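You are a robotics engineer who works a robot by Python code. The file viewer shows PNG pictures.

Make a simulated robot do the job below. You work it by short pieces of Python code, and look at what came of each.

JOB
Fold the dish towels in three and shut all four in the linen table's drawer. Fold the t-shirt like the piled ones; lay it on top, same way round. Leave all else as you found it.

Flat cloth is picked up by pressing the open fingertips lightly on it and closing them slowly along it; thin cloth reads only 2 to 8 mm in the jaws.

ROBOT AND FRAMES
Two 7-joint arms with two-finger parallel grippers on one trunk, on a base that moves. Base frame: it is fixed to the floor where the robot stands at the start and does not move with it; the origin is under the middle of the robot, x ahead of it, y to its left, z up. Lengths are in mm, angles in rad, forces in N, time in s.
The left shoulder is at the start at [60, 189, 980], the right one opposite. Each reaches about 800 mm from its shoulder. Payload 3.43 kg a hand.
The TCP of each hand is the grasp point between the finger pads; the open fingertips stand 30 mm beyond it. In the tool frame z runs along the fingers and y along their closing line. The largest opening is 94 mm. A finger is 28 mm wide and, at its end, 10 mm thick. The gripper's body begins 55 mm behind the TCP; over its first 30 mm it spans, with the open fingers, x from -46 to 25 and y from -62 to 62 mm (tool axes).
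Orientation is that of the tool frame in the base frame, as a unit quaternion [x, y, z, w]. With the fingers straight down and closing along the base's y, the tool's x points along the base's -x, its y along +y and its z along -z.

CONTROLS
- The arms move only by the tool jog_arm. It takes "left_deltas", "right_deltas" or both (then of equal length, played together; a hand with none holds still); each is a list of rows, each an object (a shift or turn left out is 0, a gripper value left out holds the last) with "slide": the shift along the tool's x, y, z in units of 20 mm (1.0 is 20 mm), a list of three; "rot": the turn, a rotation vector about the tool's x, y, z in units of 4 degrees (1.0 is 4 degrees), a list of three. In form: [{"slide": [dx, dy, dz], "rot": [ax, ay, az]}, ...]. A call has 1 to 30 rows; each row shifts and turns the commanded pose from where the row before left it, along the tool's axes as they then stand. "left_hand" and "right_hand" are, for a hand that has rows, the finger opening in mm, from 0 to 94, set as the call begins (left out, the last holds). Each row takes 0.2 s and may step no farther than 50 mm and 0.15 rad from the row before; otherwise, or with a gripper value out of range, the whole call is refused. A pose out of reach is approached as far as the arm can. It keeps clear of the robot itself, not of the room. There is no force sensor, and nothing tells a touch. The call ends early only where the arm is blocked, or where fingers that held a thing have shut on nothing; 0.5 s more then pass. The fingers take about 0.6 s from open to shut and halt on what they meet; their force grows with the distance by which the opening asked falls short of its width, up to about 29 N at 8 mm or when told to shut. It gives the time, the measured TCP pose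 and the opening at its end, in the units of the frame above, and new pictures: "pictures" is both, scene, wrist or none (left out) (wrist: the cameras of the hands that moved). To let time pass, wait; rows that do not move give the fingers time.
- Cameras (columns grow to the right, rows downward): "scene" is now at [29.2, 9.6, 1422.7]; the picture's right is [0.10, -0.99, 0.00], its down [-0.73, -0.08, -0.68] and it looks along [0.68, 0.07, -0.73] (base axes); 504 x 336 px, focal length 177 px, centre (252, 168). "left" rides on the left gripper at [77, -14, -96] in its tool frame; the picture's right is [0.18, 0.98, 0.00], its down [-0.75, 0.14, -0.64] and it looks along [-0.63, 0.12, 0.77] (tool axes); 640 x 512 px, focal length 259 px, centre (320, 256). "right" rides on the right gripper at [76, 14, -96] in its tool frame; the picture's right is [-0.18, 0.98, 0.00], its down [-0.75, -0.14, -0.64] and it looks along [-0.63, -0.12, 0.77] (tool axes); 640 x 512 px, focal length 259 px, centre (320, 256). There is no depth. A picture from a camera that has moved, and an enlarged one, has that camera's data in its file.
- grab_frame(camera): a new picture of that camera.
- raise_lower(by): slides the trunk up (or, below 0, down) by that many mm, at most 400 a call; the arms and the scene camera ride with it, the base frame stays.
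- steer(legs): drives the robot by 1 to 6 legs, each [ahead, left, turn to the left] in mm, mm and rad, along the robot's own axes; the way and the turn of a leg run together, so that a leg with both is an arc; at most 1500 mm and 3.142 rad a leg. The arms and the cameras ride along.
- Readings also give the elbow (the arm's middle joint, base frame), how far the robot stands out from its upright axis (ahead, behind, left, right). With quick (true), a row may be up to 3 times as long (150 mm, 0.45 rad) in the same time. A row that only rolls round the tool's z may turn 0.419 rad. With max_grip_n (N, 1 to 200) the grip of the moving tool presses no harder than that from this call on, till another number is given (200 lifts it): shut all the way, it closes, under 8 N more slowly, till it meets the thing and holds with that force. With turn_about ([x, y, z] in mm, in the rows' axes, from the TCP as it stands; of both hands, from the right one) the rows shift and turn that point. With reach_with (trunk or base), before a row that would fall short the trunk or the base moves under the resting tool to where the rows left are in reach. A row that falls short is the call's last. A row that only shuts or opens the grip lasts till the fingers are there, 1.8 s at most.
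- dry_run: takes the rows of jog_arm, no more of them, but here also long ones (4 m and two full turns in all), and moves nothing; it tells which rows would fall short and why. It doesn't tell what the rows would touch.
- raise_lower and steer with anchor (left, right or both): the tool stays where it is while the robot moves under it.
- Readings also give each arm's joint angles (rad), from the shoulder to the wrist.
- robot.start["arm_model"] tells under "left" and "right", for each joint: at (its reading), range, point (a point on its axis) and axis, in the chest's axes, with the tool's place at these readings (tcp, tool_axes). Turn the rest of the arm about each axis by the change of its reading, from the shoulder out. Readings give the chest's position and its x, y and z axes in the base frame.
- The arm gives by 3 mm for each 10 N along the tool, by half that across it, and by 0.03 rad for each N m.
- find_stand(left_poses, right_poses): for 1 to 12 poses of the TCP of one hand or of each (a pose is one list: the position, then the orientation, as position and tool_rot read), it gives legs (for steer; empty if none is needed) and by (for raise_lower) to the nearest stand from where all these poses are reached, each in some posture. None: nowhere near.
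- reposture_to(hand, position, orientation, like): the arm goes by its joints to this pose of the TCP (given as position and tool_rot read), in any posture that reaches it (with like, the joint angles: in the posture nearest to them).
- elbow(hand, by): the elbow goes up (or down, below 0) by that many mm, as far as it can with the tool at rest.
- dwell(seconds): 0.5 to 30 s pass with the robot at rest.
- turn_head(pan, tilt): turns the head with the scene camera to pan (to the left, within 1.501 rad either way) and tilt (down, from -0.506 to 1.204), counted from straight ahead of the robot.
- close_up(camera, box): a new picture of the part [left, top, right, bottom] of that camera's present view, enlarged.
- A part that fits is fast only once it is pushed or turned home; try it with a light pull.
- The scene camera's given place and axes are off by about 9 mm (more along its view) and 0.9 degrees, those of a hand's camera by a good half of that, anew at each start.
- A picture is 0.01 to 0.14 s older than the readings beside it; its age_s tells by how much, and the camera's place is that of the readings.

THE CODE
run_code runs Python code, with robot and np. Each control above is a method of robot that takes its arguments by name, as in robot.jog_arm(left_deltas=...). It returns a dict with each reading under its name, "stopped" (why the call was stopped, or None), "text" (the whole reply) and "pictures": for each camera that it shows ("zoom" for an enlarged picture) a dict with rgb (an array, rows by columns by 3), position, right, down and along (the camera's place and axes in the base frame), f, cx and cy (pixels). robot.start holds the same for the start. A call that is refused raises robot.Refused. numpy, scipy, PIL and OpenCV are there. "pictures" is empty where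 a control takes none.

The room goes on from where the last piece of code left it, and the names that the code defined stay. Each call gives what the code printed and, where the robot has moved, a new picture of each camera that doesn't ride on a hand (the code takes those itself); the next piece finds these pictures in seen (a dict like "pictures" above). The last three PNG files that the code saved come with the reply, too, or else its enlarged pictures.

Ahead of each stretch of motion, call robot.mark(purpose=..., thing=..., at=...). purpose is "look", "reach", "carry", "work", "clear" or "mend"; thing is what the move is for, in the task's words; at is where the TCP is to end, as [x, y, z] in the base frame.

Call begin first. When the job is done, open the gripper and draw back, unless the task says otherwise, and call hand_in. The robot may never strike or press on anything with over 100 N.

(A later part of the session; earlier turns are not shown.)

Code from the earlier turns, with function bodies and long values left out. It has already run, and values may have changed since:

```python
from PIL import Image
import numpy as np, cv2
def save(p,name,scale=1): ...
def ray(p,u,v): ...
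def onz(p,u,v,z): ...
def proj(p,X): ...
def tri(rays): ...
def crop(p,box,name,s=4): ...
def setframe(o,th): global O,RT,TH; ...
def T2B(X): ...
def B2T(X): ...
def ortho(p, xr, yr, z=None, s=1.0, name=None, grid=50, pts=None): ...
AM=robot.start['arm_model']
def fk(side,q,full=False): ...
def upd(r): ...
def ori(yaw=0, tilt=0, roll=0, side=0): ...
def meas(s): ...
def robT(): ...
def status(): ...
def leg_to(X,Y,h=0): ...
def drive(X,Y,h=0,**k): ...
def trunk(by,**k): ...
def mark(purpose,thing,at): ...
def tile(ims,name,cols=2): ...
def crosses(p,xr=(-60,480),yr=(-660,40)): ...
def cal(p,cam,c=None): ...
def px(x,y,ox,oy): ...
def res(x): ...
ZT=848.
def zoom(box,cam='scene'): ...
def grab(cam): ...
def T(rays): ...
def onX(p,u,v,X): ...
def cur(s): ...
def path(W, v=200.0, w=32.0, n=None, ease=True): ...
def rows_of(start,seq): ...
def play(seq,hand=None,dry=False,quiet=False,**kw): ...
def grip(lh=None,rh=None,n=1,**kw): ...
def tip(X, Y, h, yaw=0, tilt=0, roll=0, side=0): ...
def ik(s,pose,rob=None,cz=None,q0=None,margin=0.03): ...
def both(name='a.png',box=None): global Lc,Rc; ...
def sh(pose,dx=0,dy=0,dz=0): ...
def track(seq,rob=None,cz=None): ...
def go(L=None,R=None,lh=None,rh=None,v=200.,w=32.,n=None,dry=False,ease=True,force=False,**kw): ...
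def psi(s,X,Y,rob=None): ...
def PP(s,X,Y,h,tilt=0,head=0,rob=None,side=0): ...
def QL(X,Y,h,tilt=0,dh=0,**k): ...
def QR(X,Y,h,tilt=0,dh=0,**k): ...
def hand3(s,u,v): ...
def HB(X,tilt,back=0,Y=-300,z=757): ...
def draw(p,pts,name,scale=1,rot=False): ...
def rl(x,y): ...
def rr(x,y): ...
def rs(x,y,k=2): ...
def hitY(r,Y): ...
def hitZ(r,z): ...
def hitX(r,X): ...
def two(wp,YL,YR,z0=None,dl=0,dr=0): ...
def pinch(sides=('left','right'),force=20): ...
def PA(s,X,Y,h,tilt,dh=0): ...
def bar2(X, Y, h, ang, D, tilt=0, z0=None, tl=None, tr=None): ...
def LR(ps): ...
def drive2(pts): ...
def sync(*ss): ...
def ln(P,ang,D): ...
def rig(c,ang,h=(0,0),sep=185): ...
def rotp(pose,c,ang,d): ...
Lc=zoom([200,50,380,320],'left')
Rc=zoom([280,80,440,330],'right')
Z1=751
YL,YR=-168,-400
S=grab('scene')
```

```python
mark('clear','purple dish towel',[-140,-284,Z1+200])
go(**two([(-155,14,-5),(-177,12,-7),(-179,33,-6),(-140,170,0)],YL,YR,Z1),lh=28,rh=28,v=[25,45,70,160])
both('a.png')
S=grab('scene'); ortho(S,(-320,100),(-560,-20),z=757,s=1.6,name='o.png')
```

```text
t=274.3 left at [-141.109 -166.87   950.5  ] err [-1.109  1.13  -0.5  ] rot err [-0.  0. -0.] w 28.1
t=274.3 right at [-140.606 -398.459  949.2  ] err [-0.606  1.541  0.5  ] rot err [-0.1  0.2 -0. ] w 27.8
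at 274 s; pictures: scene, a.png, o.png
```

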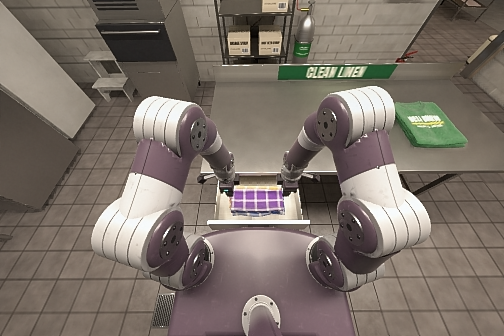

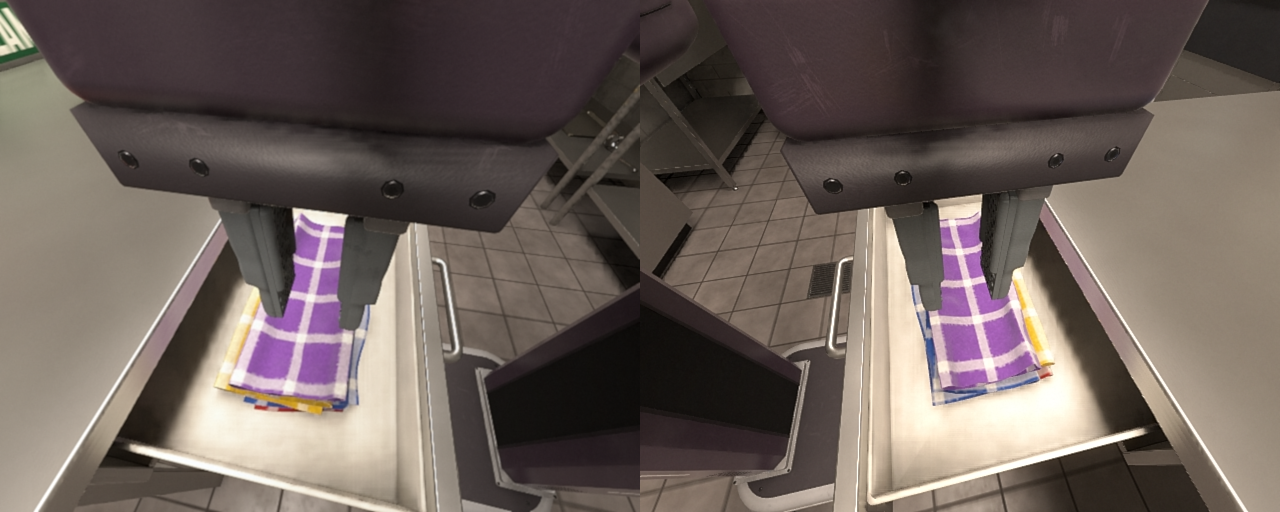

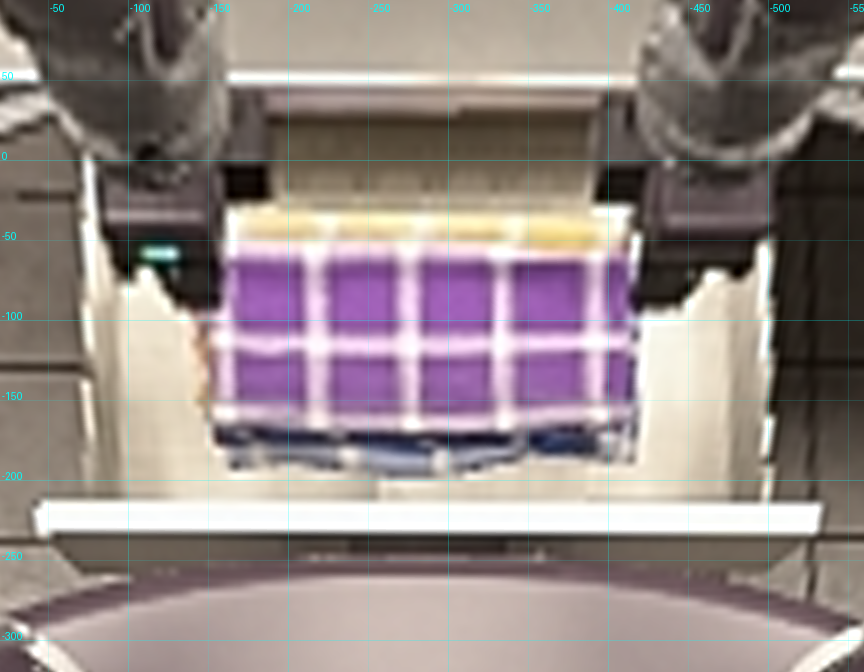

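```python
status()
def HBL(X,tilt,back=0,Y=-286,z=754.5):
    R=ori(0,tilt,-90); return (np.array([X,Y,z])-(12+back)*R[:,2],R)
print(np.array(AM['left']['range']).round(2))
for rx in (-560,-600,-640):
  for cz in (1185,):
    q=None
    for X,t,b in [(-289,10,120),(-289,12,0),(-200,20,0),(-120,28,0),(-44,35,0),(-44,35,70)]:
        q,e=ik('left',HBL(X,t,b),rob=(rx,-475,0),cz=cz,q0=q); print(rx,cz,X,t,b,q.round(2),round(e,1))
```

```text
t 274.3 robot [-475.388 -280.651   -0.015] chest z 1180.8
  left [-141.109 -166.87   950.5  ] z-axis [ 0.  0. -1.] y-axis [ 1. -0.  0.] w 28.1 q [-0.258, 0.134, 0.794, 1.927, -0.002, 0.286, -1.302]
  right [-140.606 -398.459  949.2  ] z-axis [-0.004 -0.003 -1.   ] y-axis [-1.     0.     0.004] w 27.8 q [-0.269, 0.271, 0.6, 2.033, -0.014, 0.239, -1.297]
[[-2.25  2.25]
 [-0.31  2.71]
 [-0.45  1.66]
 [ 0.03  2.57]
 [-2.86  2.86]
 [-2.01  0.96]
 [-3.    3.  ]]
-560 1185 -289 10 120 [ 0.    0.06  1.21  2.08 -0.   -0.38 -1.57] 0.0
-560 1185 -289 12 0 [ 0.    0.59  1.32  1.59 -0.   -0.57 -1.57] 0.0
-560 1185 -200 20 0 [ 0.    0.65  1.23  1.44 -0.   -0.52 -1.57] 0.0
-560 1185 -120 28 0 [ 0.    0.76  1.14  1.27 -0.   -0.51 -1.57] 0.0
-560 1185 -44 35 0 [ 0.    0.9   1.02  1.09 -0.   -0.49 -1.57] 0.0
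-560 1185 -44 35 70 [ 0.    0.61  1.12  1.37 -0.   -0.56 -1.57] 0.0
-600 1185 -289 10 120 [ 0.    0.14  1.12  1.99 -0.   -0.28 -1.57] 0.0
-600 1185 -289 12 0 [ 0.    0.64  1.2   1.56 -0.   -0.46 -1.57] 0.0
-600 1185 -200 20 0 [ 0.    0.73  1.1   1.39 -0.   -0.43 -1.57] 0.0
-600 1185 -120 28 0 [ 0.    0.85  1.01  1.22 -0.   -0.42 -1.57] 0.0
-600 1185 -44 35 0 [ 0.    1.01  0.88  1.02 -0.   -0.38 -1.57] 0.0
-600 1185 -44 35 70 [ 0.    0.71  0.99  1.3  -0.   -0.47 -1.57] 0.0
-640 1185 -289 10 120 [ 0.    0.22  1.03  1.89 -0.01 -0.18 -1.57] 0.0
-640 1185 -289 12 0 [ 0.    0.7   1.09  1.5  -0.   -0.36 -1.57] 0.0
-640 1185 -200 20 0 [ 0.    0.8   0.98  1.33 -0.   -0.32 -1.57] 0.0
-640 1185 -120 28 0 [ 0.    0.94  0.88  1.14 -0.   -0.31 -1.57] 0.0
-640 1185 -44 35 0 [ 0.    1.13  0.74  0.94 -0.   -0.27 -1.57] 0.0
-640 1185 -44 35 70 [ 0.    0.82  0.86  1.22 -0.   -0.37 -1.57] 0.0
at 274 s; pictures: none, as the robot has not moved
```

```python
mark('reach','drawer',[-291,-286,766])
r=drive(-590,-475)
status()
both('a.png')
# check the handle's place
pts=[(-289,-216,754.5),(-289,-286,754.5),(-289,-356,754.5)]
tile([draw(Lc,pts,None,rot=True),draw(Rc,pts,None,rot=True)],'a.png')
S=grab('scene'); draw(S,pts,'s.png',scale=2)
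go(L=[HBL(-289,8,110),HBL(-289,12,45),HBL(-289,12,0),HBL(-200,20),HBL(-120,28),HBL(-43,35)],dry=True)
```

```text
t 276.4 robot [-582.319 -477.522   -0.002] chest z 1181.0
  left [-252.758 -358.721  951.1  ] z-axis [ 0.001  0.002 -1.   ] y-axis [1.    0.009 0.001] w 28.1 q [-0.258, 0.134, 0.792, 1.925, -0.003, 0.288, -1.3]
  right [-250.313 -590.326  948.9  ] z-axis [-0.002 -0.004 -1.   ] y-axis [-1.    -0.011  0.002] w 27.8 q [-0.269, 0.271, 0.602, 2.035, -0.012, 0.236, -1.299]
dry 13 rows: every row is in reach
left j5 [-0.   0.1 -0.  -0.  -0.  -0.  -0.  -0.  -0.  -0.  -0.  -0.  -0. ] 
   j6 [ 0.2 -0.1 -0.2 -0.4 -0.5 -0.6 -0.6 -0.5 -0.5 -0.5 -0.5 -0.5 -0.5] 
   end [ 0.011  0.987  0.851  1.15  -0.013 -0.456 -1.566  0.   ]
at 276 s; pictures: scene, a.png, s.png
```

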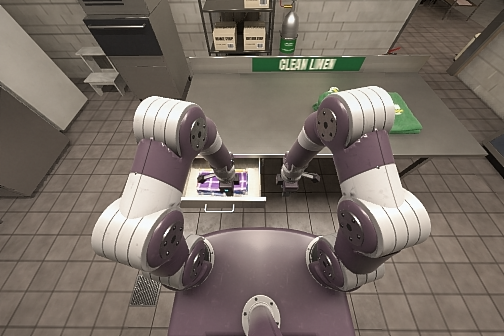

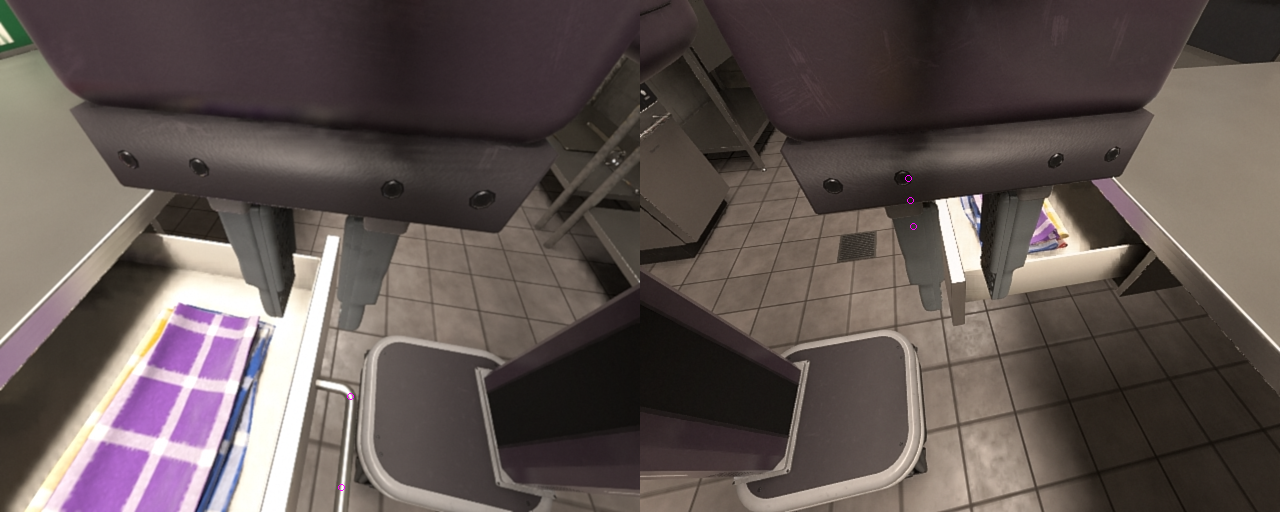

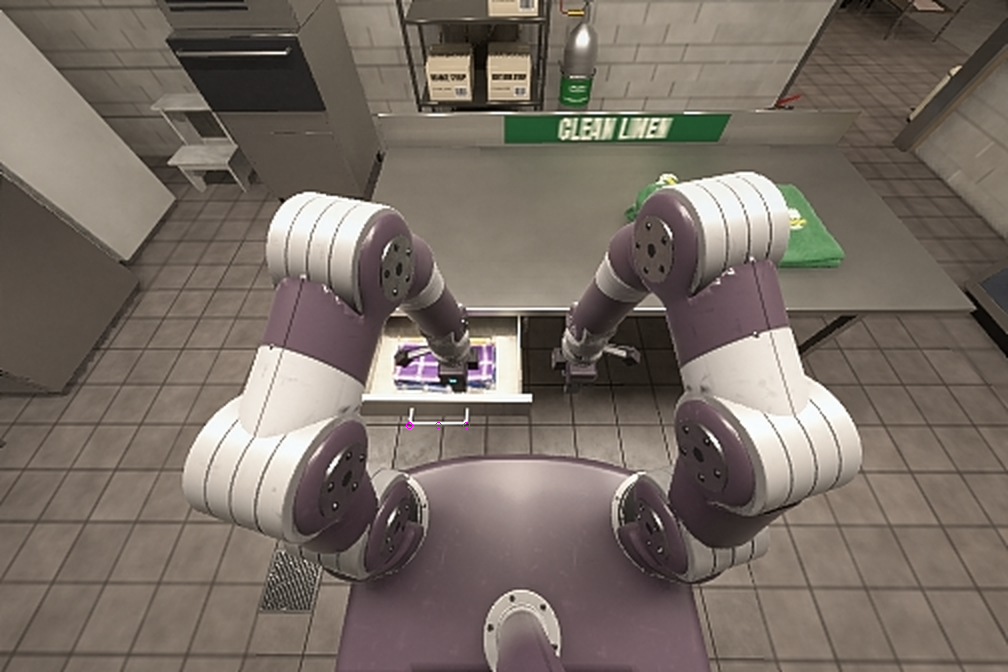

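```python
go(L=[HBL(-290,8,120),HBL(-290,12,50)],lh=36,v=[170,130])
Lc=grab('left')
pts=[(-290,y,754.5) for y in (-240,-286,-330)]
draw(Lc,pts,'a.png',scale=1.5,rot=True)
```

```text
t=278.5 left at [-303.264 -284.832  814.9  ] err [-0.373  1.168 -0.245] rot err [-0.   0.2  0. ] w 36.1
at 278 s; pictures: scene, a.png
```

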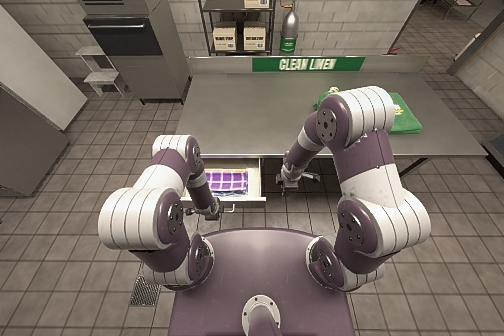

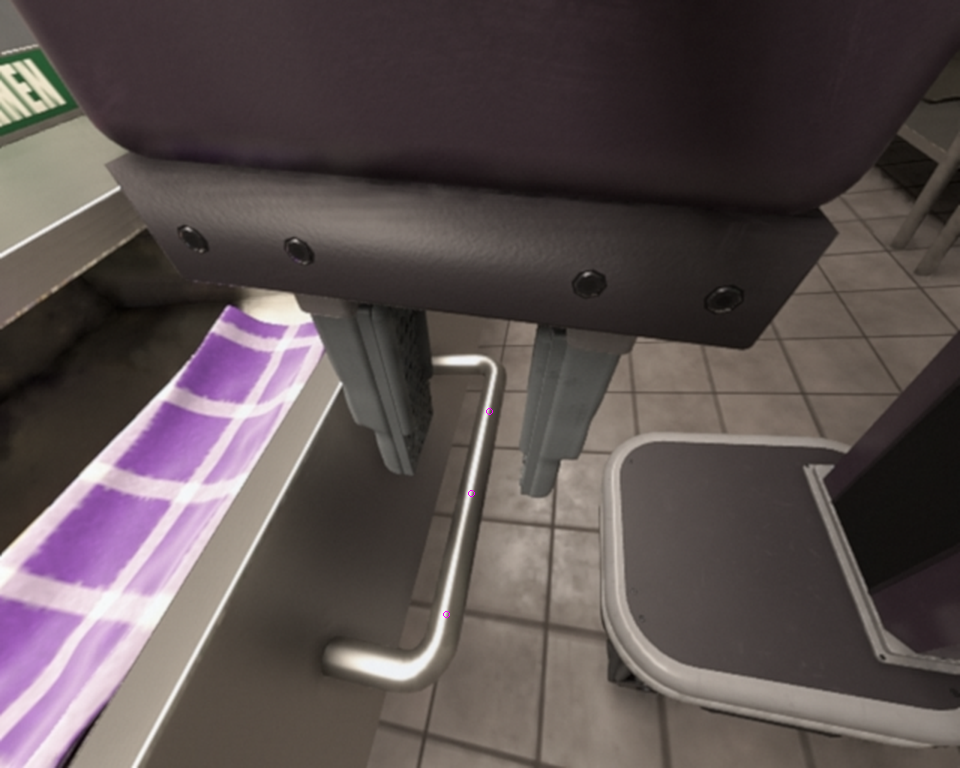

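```python
go(L=[HBL(-290.5,12,0)],v=90)
grip(lh=0,max_grip_n=15)
mark('work','drawer',[-51,-286,764])
go(L=[HBL(-200,20),HBL(-120,28),HBL(-62,34),HBL(-46,35)],v=[130,150,120,45])
Lc=grab('left'); Image.fromarray(Lc['rgb']).rotate(180).resize((960,768)).save('a.png')
```

```text
t=279.5 left at [-293.057 -284.937  766.1  ] err [-0.062  1.063 -0.138] rot err [-0.   0.2  0. ] w 36.1
t=281.2 left at [-292.141 -285.043  766.7  ] err [0.854 0.957 0.462] rot err [-0.3  0.   0.3] w 12.0
t=283.8 left at [ -54.725 -284.949  762.   ] err [-1.842  1.051 -2.33 ] rot err [-0.2  0.5  0.4] w 12.0
at 284 s; pictures: scene, a.png
```

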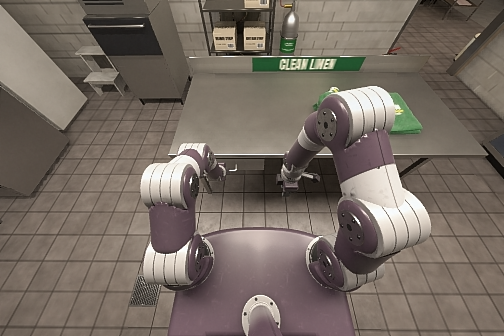

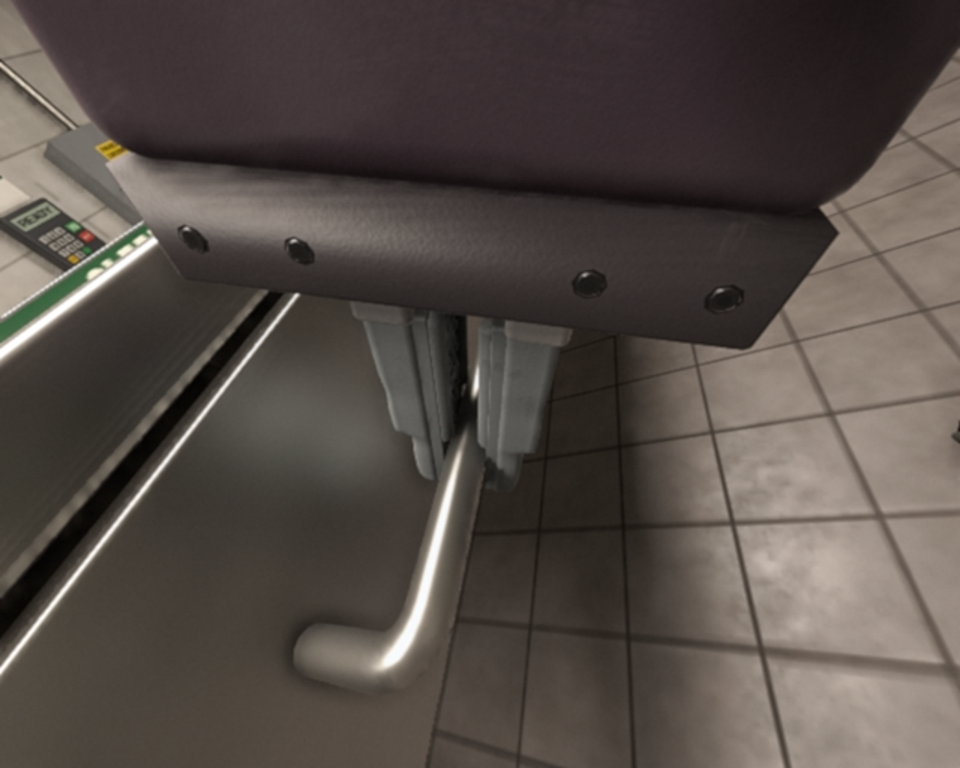

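```python
go(L=[HBL(-39,35)],v=25)
Lc=grab('left'); Image.fromarray(Lc['rgb']).rotate(180).resize((960,768)).save('a.png')
```

```text
t=284.5 left at [ -48.874 -284.858  761.7  ] err [-2.991  1.142 -2.63 ] rot err [-0.2  0.6  0.3] w 12.0
at 285 s; pictures: scene, a.png
```

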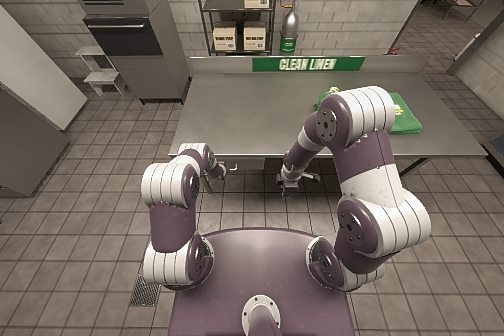

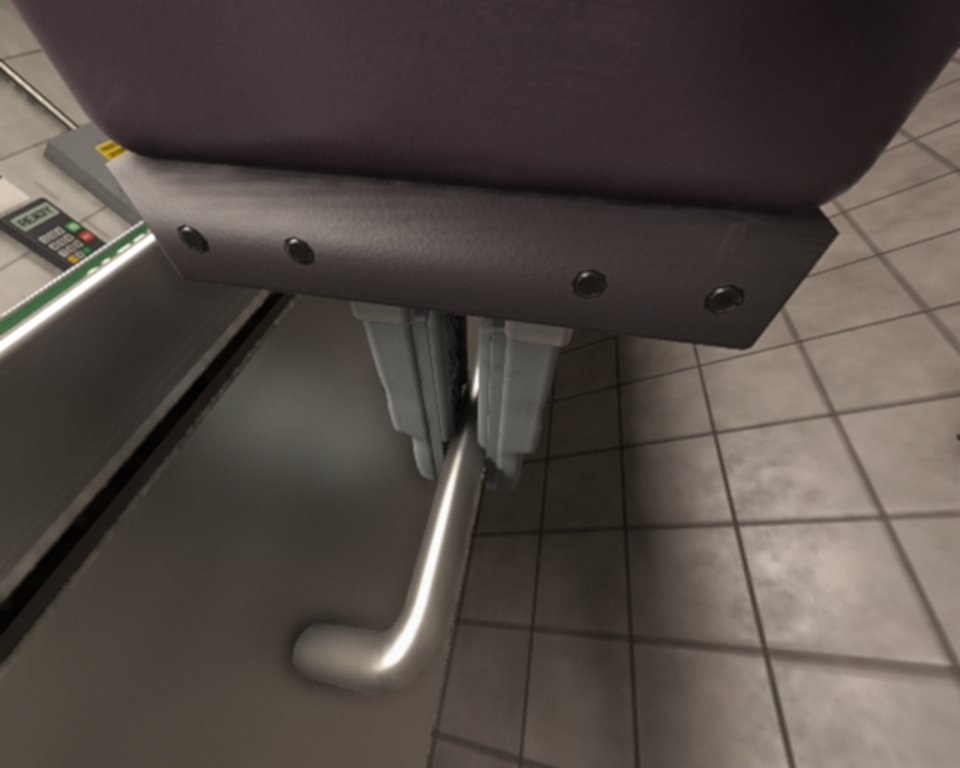

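```python
go(L=[HBL(-36,35)],v=25)
```

```text
t=285.1 left at [ -48.791 -284.802  761.7  ] err [-5.908  1.198 -2.63 ] rot err [-0.2  0.6  0.3] w 12.0
at 285 s; pictures: scene
```

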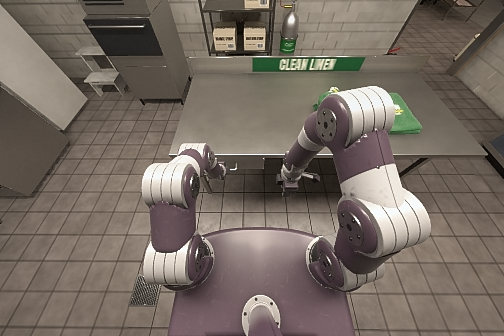

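```python
mark('clear','drawer',[-200,-300,1000])
go(L=[HBL(-42,35)],lh=32,n=3,max_grip_n=20)
go(L=[HBL(-42,35,60),PP('left',-130,-290,20,25,-75),PP('left',-170,-290,150,15,-60)],v=[120,200,200])
S=grab('scene'); Image.fromarray(S['rgb']).resize((1008,672),Image.LANCZOS).save('s.png')
Lc=grab('left'); Image.fromarray(Lc['rgb']).rotate(180).resize((960,768)).save('a.png')
status()
```

```text
t=286.2 left at [ -48.235 -284.91   764.2  ] err [ 0.647  1.09  -0.13 ] rot err [-0.2  0.2 -0.2] w 32.0
t=289.1 left at [-177.904 -288.739 1028.5  ] err [-0.139  1.228 -0.042] rot err [-0.  -0.1  0.1] w 32.0
t 289.1 robot [-582.292 -477.383   -0.002] chest z 1180.8
  left [-177.904 -288.739 1028.5  ] z-axis [ 0.26  -0.001 -0.966] y-axis [0.835 0.502 0.225] w 32.0 q [-0.007, -0.086, 0.799, 1.861, -0.003, 0.304, -1.037]
  right [-249.847 -589.408  948.7  ] z-axis [-0.002 -0.004 -1.   ] y-axis [-1.    -0.011  0.002] w 27.8 q [-0.269, 0.272, 0.602, 2.033, -0.012, 0.236, -1.299]
at 289 s; pictures: scene, s.png, a.png
```

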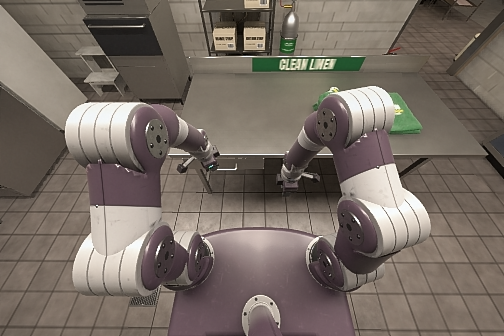

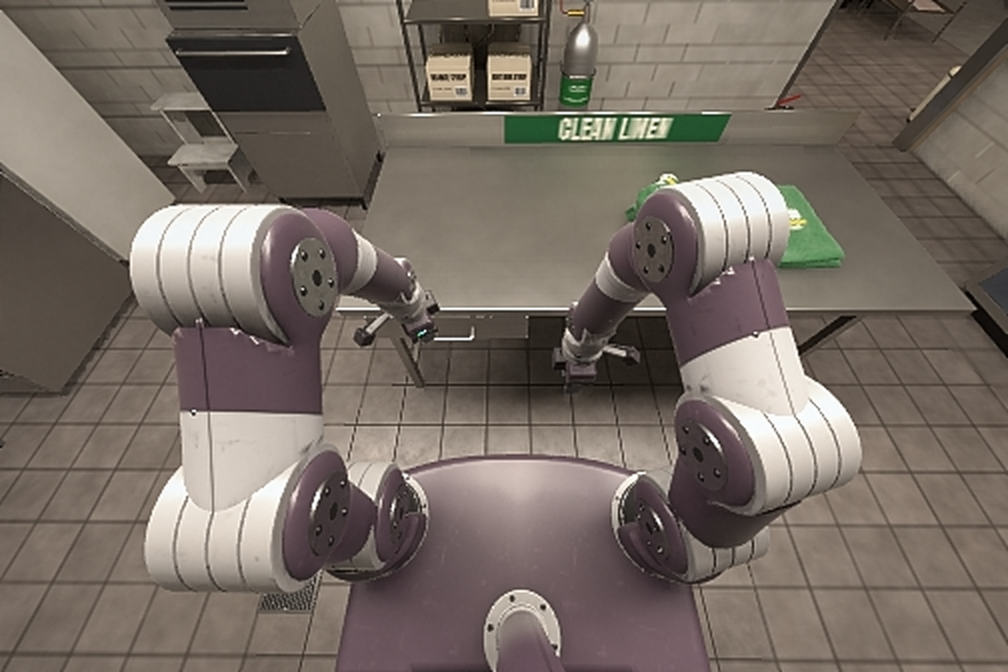

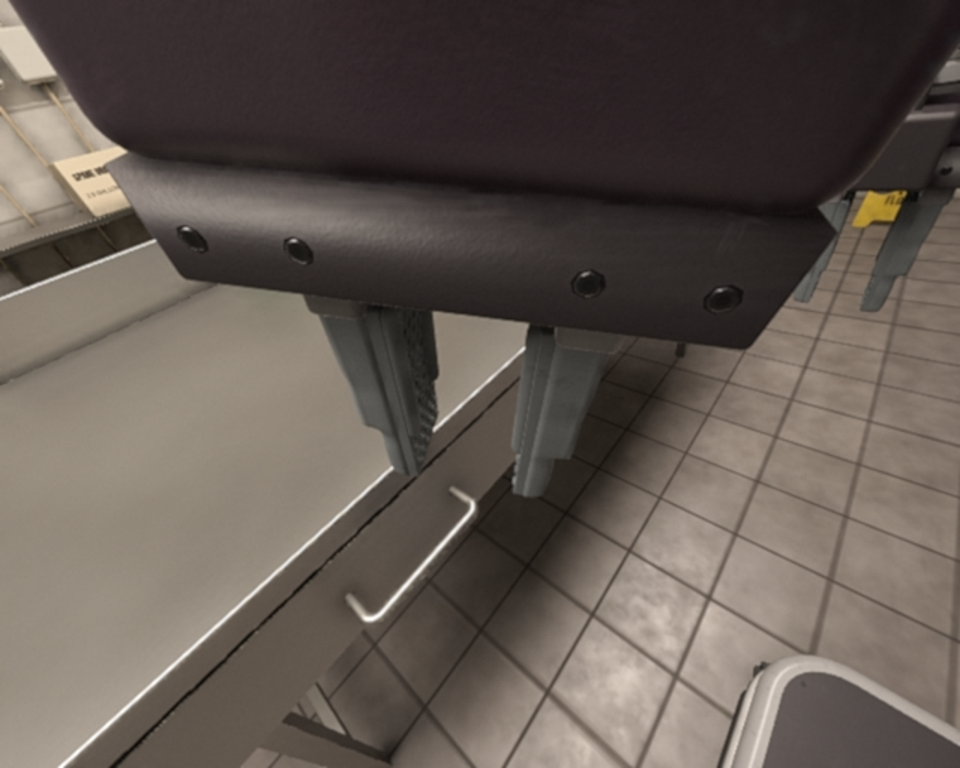

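```python
mark('reach','t-shirt',[130,-810,1028])
r=drive(-270,-985)
status()
S=grab('scene'); Image.fromarray(S['rgb']).resize((1008,672),Image.LANCZOS).save('s.png')
both('a.png')
print({k:v for k,v in robot.start.items() if k not in('pictures','arm_model','text')})
```

```text
t 292.3 robot [-266.194 -984.903   -0.008] chest z 1180.8
  left [ 140.459 -803.901 1028.1  ] z-axis [ 0.258 -0.002 -0.966] y-axis [0.841 0.493 0.224] w 32.0 q [-0.009, -0.089, 0.801, 1.862, -0.005, 0.302, -1.035]
  right [   65.652 -1103.366   948.3  ] z-axis [-0.004 -0.003 -1.   ] y-axis [-1.     0.     0.004] w 27.8 q [-0.271, 0.269, 0.602, 2.037, -0.012, 0.234, -1.299]
{'stopped': None, 'time': 0.0, 'left_position': [422.3, 286.2, 915.1], 'left_tool_rot': [-0.001, 1.0, -0.001, -0.005], 'left_width': 94.1, 'left_joint angles': [0.262, 0.232, 0.248, 1.747, -0.002, 0.923, -0.258], 'left_elbow': [196.1, 225.1, 1259.1], 'right_position': [337.2, -98.3, 957.6], 'right_tool_rot': [0.001, 1.0, 0.001, -0.001], 'right_width': 94.1, 'right_joint angles': [-0.314, 0.0, 0.101, 2.093, 0.002, 0.949, 0.316], 'right_elbow': [108.1, -173.0, 1293.1], 'trunk travel left (down, up)': [-552.0, 438.0], 'robot x, y, heading': [0.7, -0.1, -0.003], 'stands out': [470.0, 250.0, 350.0, 270.0], 'chest position': [1.0, 0.4, 979.4], 'chest axes': [[1.0, 0.0, -0.0011], [0.0, 1.0, -0.0004], [0.0011, 0.0004, 1.0]], 'head pan, tilt': [0.103, 0.824]}
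at 292 s; pictures: scene, s.png, a.png
```

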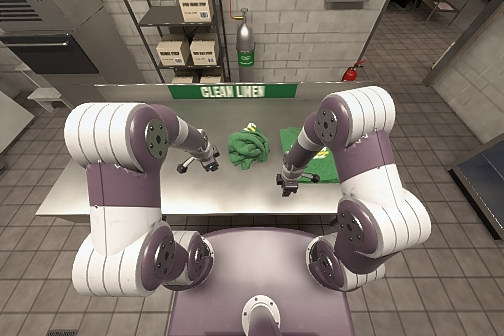

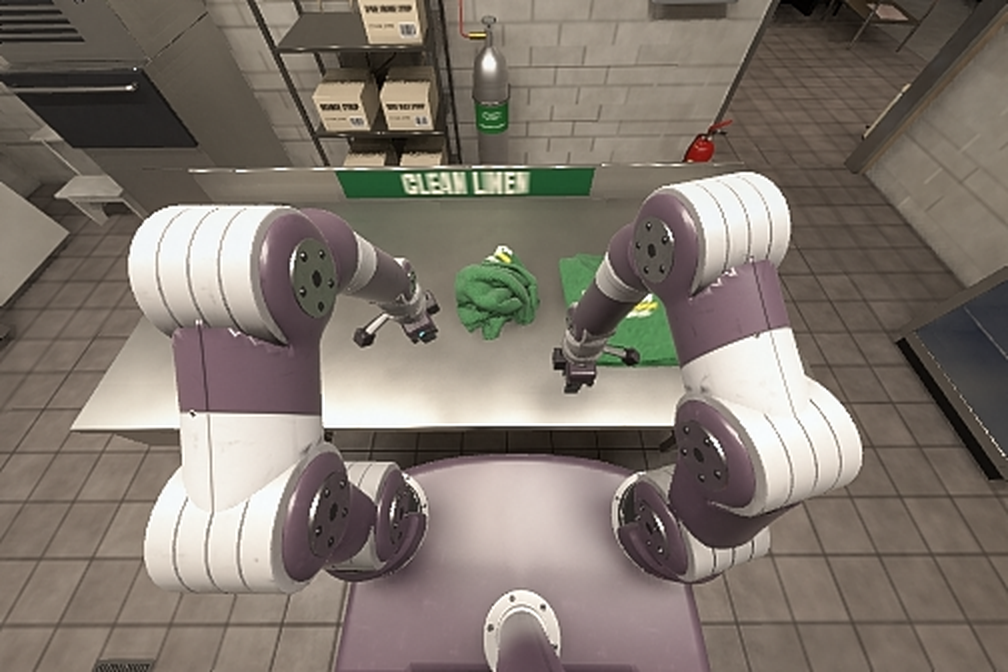

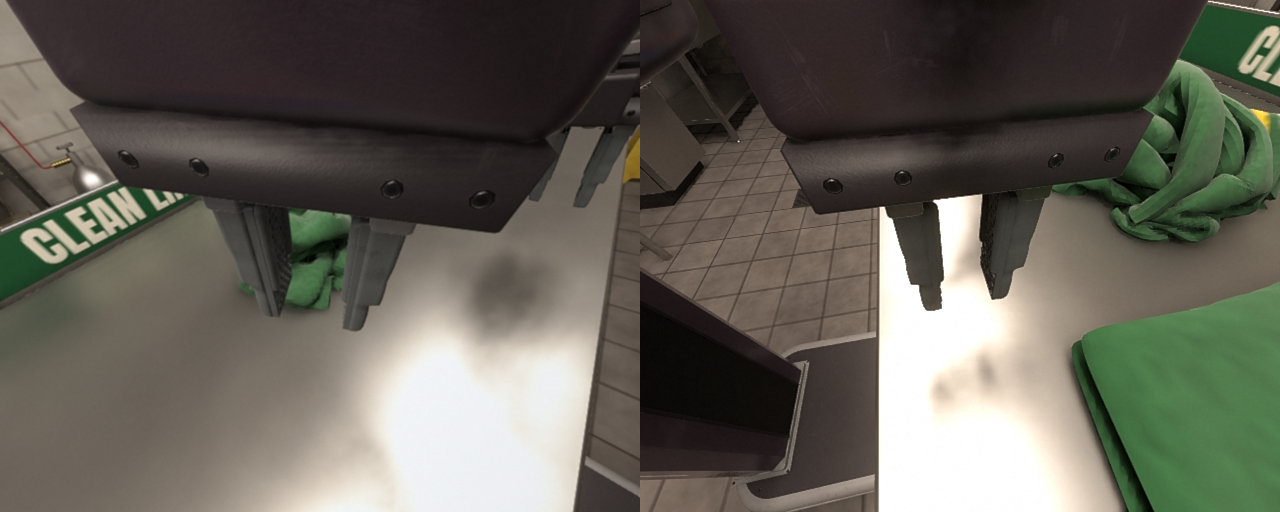

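```python
Zs=zoom([207,118,291,174]); Image.fromarray(Zs['rgb']).resize((1260,840),Image.LANCZOS).save('s.png')
Rc=zoom([0,260,250,460],'right'); Image.fromarray(Rc['rgb']).rotate(180).resize((1120,896),Image.LANCZOS).save('a.png')
Zp=zoom([272,118,368,190]); Image.fromarray(Zp['rgb']).resize((1008,672),Image.LANCZOS).save('p.png')
```

```text
at 292 s; pictures: s.png, a.png, p.png
```

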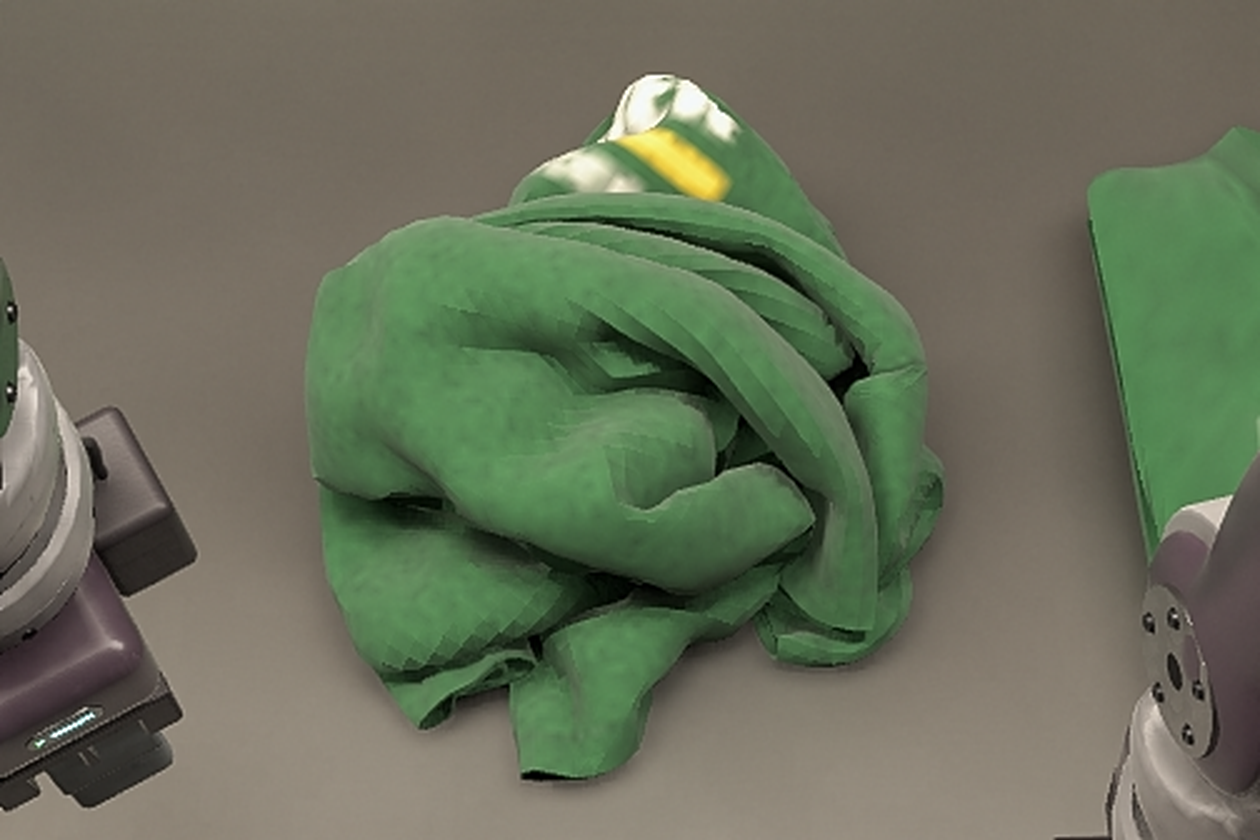

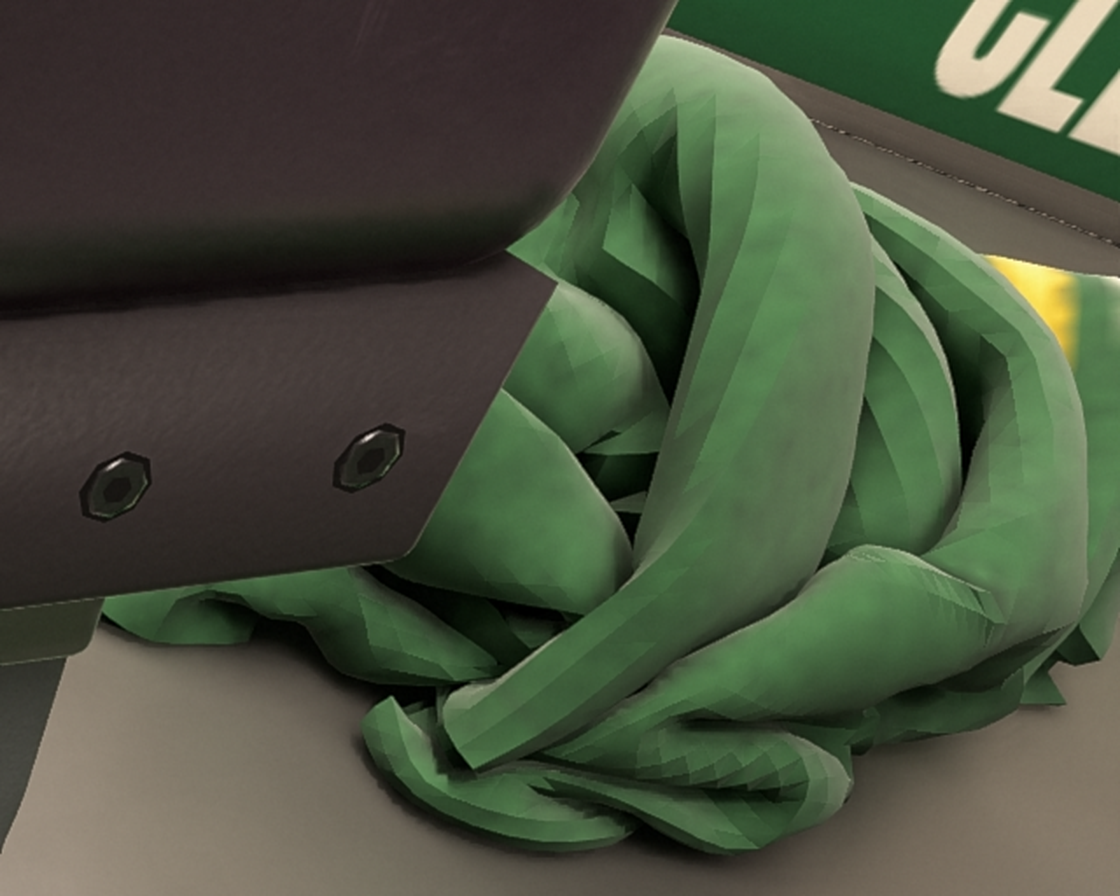

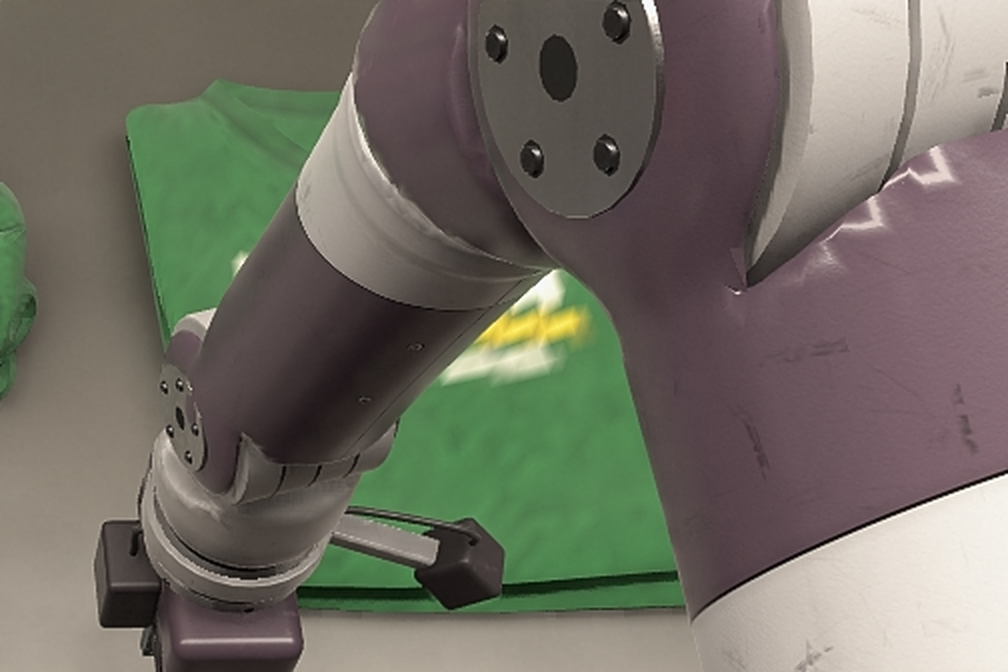

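```python
def rS(x,y,k=2.5,p=None): return ray(Zs if p is None else p,x/k,y/k)
def rH(p,x,y,k=1.75): return ray(p,640-x/k,512-y/k)
print('ridge end corner',T([rS(868,630),rH(Rc,478,770)]))
print('ridge end other',T([rS(808,622),rH(Rc,443,725)]))
print('lobe tip',T([rS(812,522),rH(Rc,632,565)]))
print('low curl',T([rS(757,615),rH(Rc,390,697)]))
print('knee',T([rS(925,367),rH(Rc,1005,620)]))
print('flap',T([rS(522,778),rH(Rc,104,600)]),hitZ(rS(522,778),850))
for z in (880,900,920,940,960): print(z,hitZ(rS(848,560),z),hitZ(rS(820,430),z),hitZ(rS(560,265),z))
Rp=zoom([0,0,240,200],'right'); Image.fromarray(Rp['rgb']).rotate(180).resize((1120,896),Image.LANCZOS).save('a.png')
```

```text
ridge end corner (array([  265.94 , -1027.922,   864.039]), array([1.2, 1.2]))
ridge end other (array([  272.571, -1007.926,   859.529]), array([1.1, 1.1]))
lobe tip (array([  286.988, -1010.18 ,   903.186]), array([2.9, 2.9]))
low curl (array([ 275.959, -989.704,  854.191]), array([4.1, 4.1]))
knee (array([  343.736, -1047.748,   908.628]), array([1.3, 1.3]))
flap (array([ 230.681, -910.423,  833.023]), array([2.1, 2.1])) [ 217.919 -911.503  850.   ]
880 [  285.035 -1021.568   880.   ] [  341.017 -1013.721   880.   ] [ 418.581 -921.119  880.   ]
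900 [  270.554 -1020.219   900.   ] [  324.999 -1012.588   900.   ] [ 400.433 -922.529  900.   ]
920 [  256.073 -1018.87    920.   ] [  308.981 -1011.455   920.   ] [ 382.285 -923.938  920.   ]
940 [  241.593 -1017.522   940.   ] [  292.963 -1010.321   940.   ] [ 364.137 -925.348  940.   ]
960 [  227.112 -1016.173   960.   ] [  276.945 -1009.188   960.   ] [ 345.989 -926.757  960.   ]
at 292 s; pictures: a.png
```

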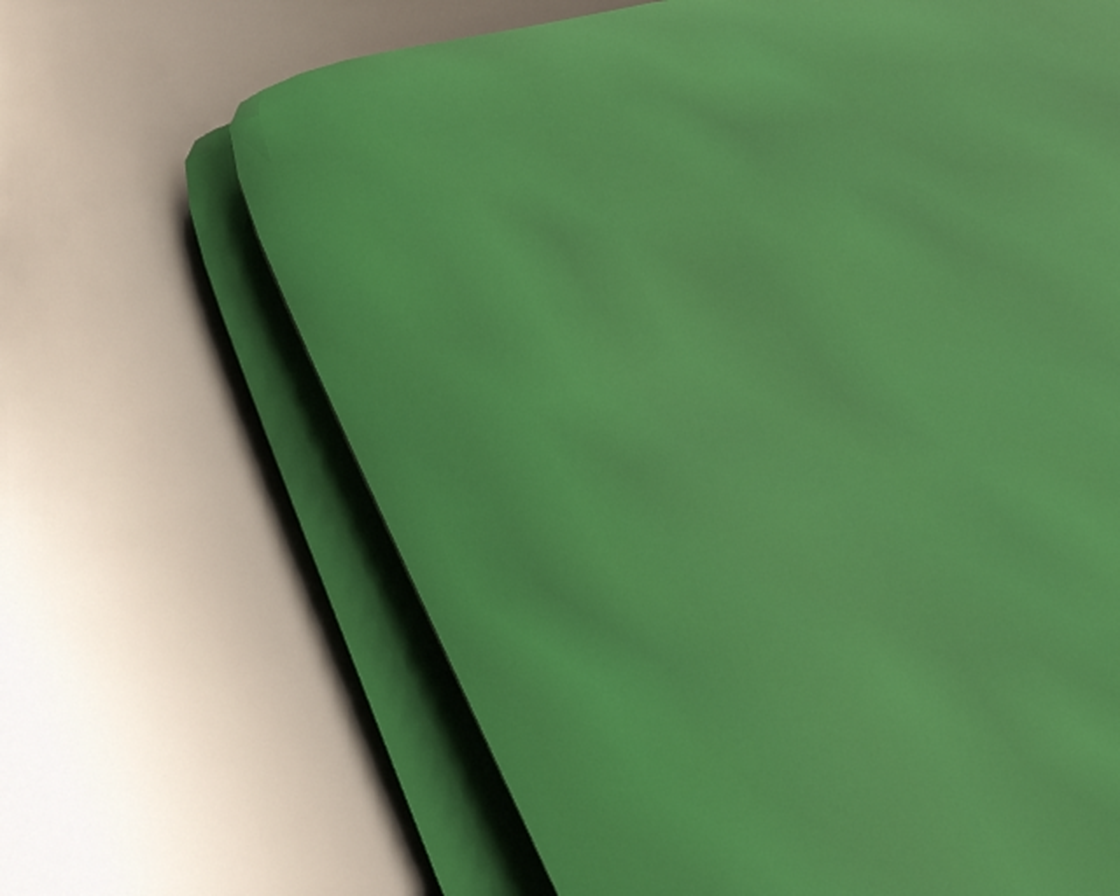

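```python
sync()
for x,y in[(522,778),(600,775),(640,730),(515,690),(580,700),(420,725),(535,660)]: print((x,y),hitZ(rS(x,y),856).round())
mark('reach','t-shirt',[232,-925,ZT+30])
go(L=[PP('left',190,-900,100,15,-20),PP('left',212,-918,55,15,-8)],lh=70,v=[150,100],w=45)
Lc=grab('left'); Image.fromarray(Lc['rgb']).rotate(180).resize((1120,896),Image.LANCZOS).save('a.png')
```

```text
(522, 778) [ 214. -912.  856.]
(600, 775) [ 215. -938.  856.]
(640, 730) [ 233. -951.  856.]
(515, 690) [ 249. -909.  856.]
(580, 700) [ 245. -931.  856.]
(420, 725) [ 235. -877.  856.]
(535, 660) [ 261. -915.  856.]
t=294.5 left at [ 203.275 -913.883  934.8  ] err [-1.273  1.937 -0.251] rot err [-0.  -0.   0.1] w 69.9
at 295 s; pictures: scene, a.png
```

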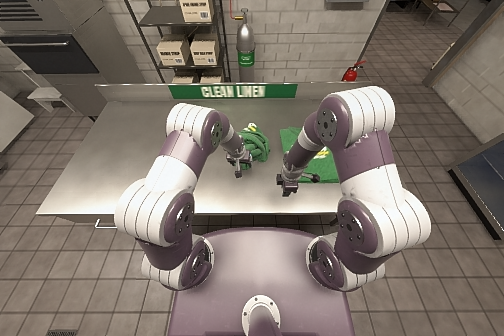

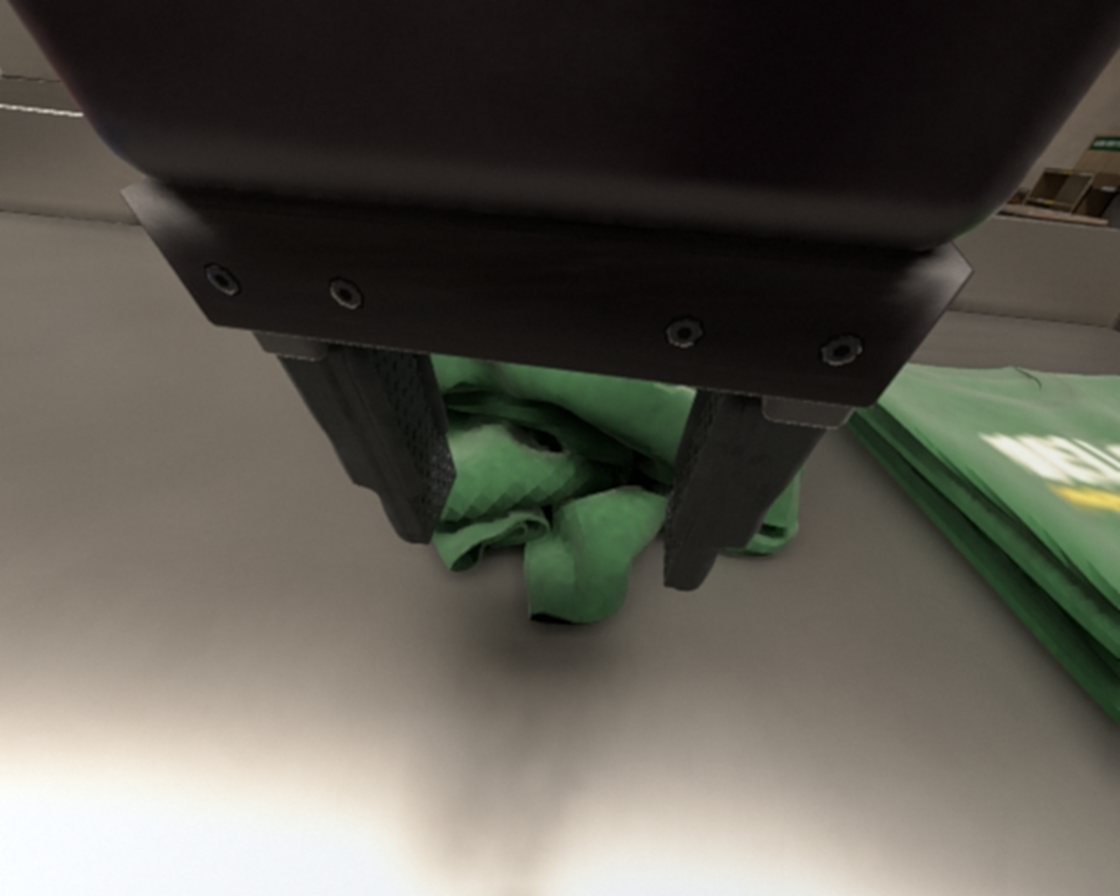

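```python
def show(p,name,k=1.75,gamma=1.0,rot=True):
    a=(255*(p['rgb']/255.)**gamma).astype(np.uint8); I=Image.fromarray(a)
    if rot: I=I.rotate(180)
    I=I.resize((int(I.width*k),int(I.height*k)),Image.LANCZOS)
    if name: I.save(name)
    return I
def hz(cam,box,k=1.75):
    # box in the displayed (turned, k times) full picture
    x0,y0,x1,y1=[b/k for b in box]; return zoom([max(0,640-x1),max(0,512-y1),min(640,640-x0),min(512,512-y0)],cam)
A=hz('left',[400,370,720,640]); show(A,'a.png',gamma=0.8)
B=hz('left',[820,340,1120,730]); show(B,'p.png',gamma=0.7)
```

```text
at 295 s; pictures: a.png, p.png
```

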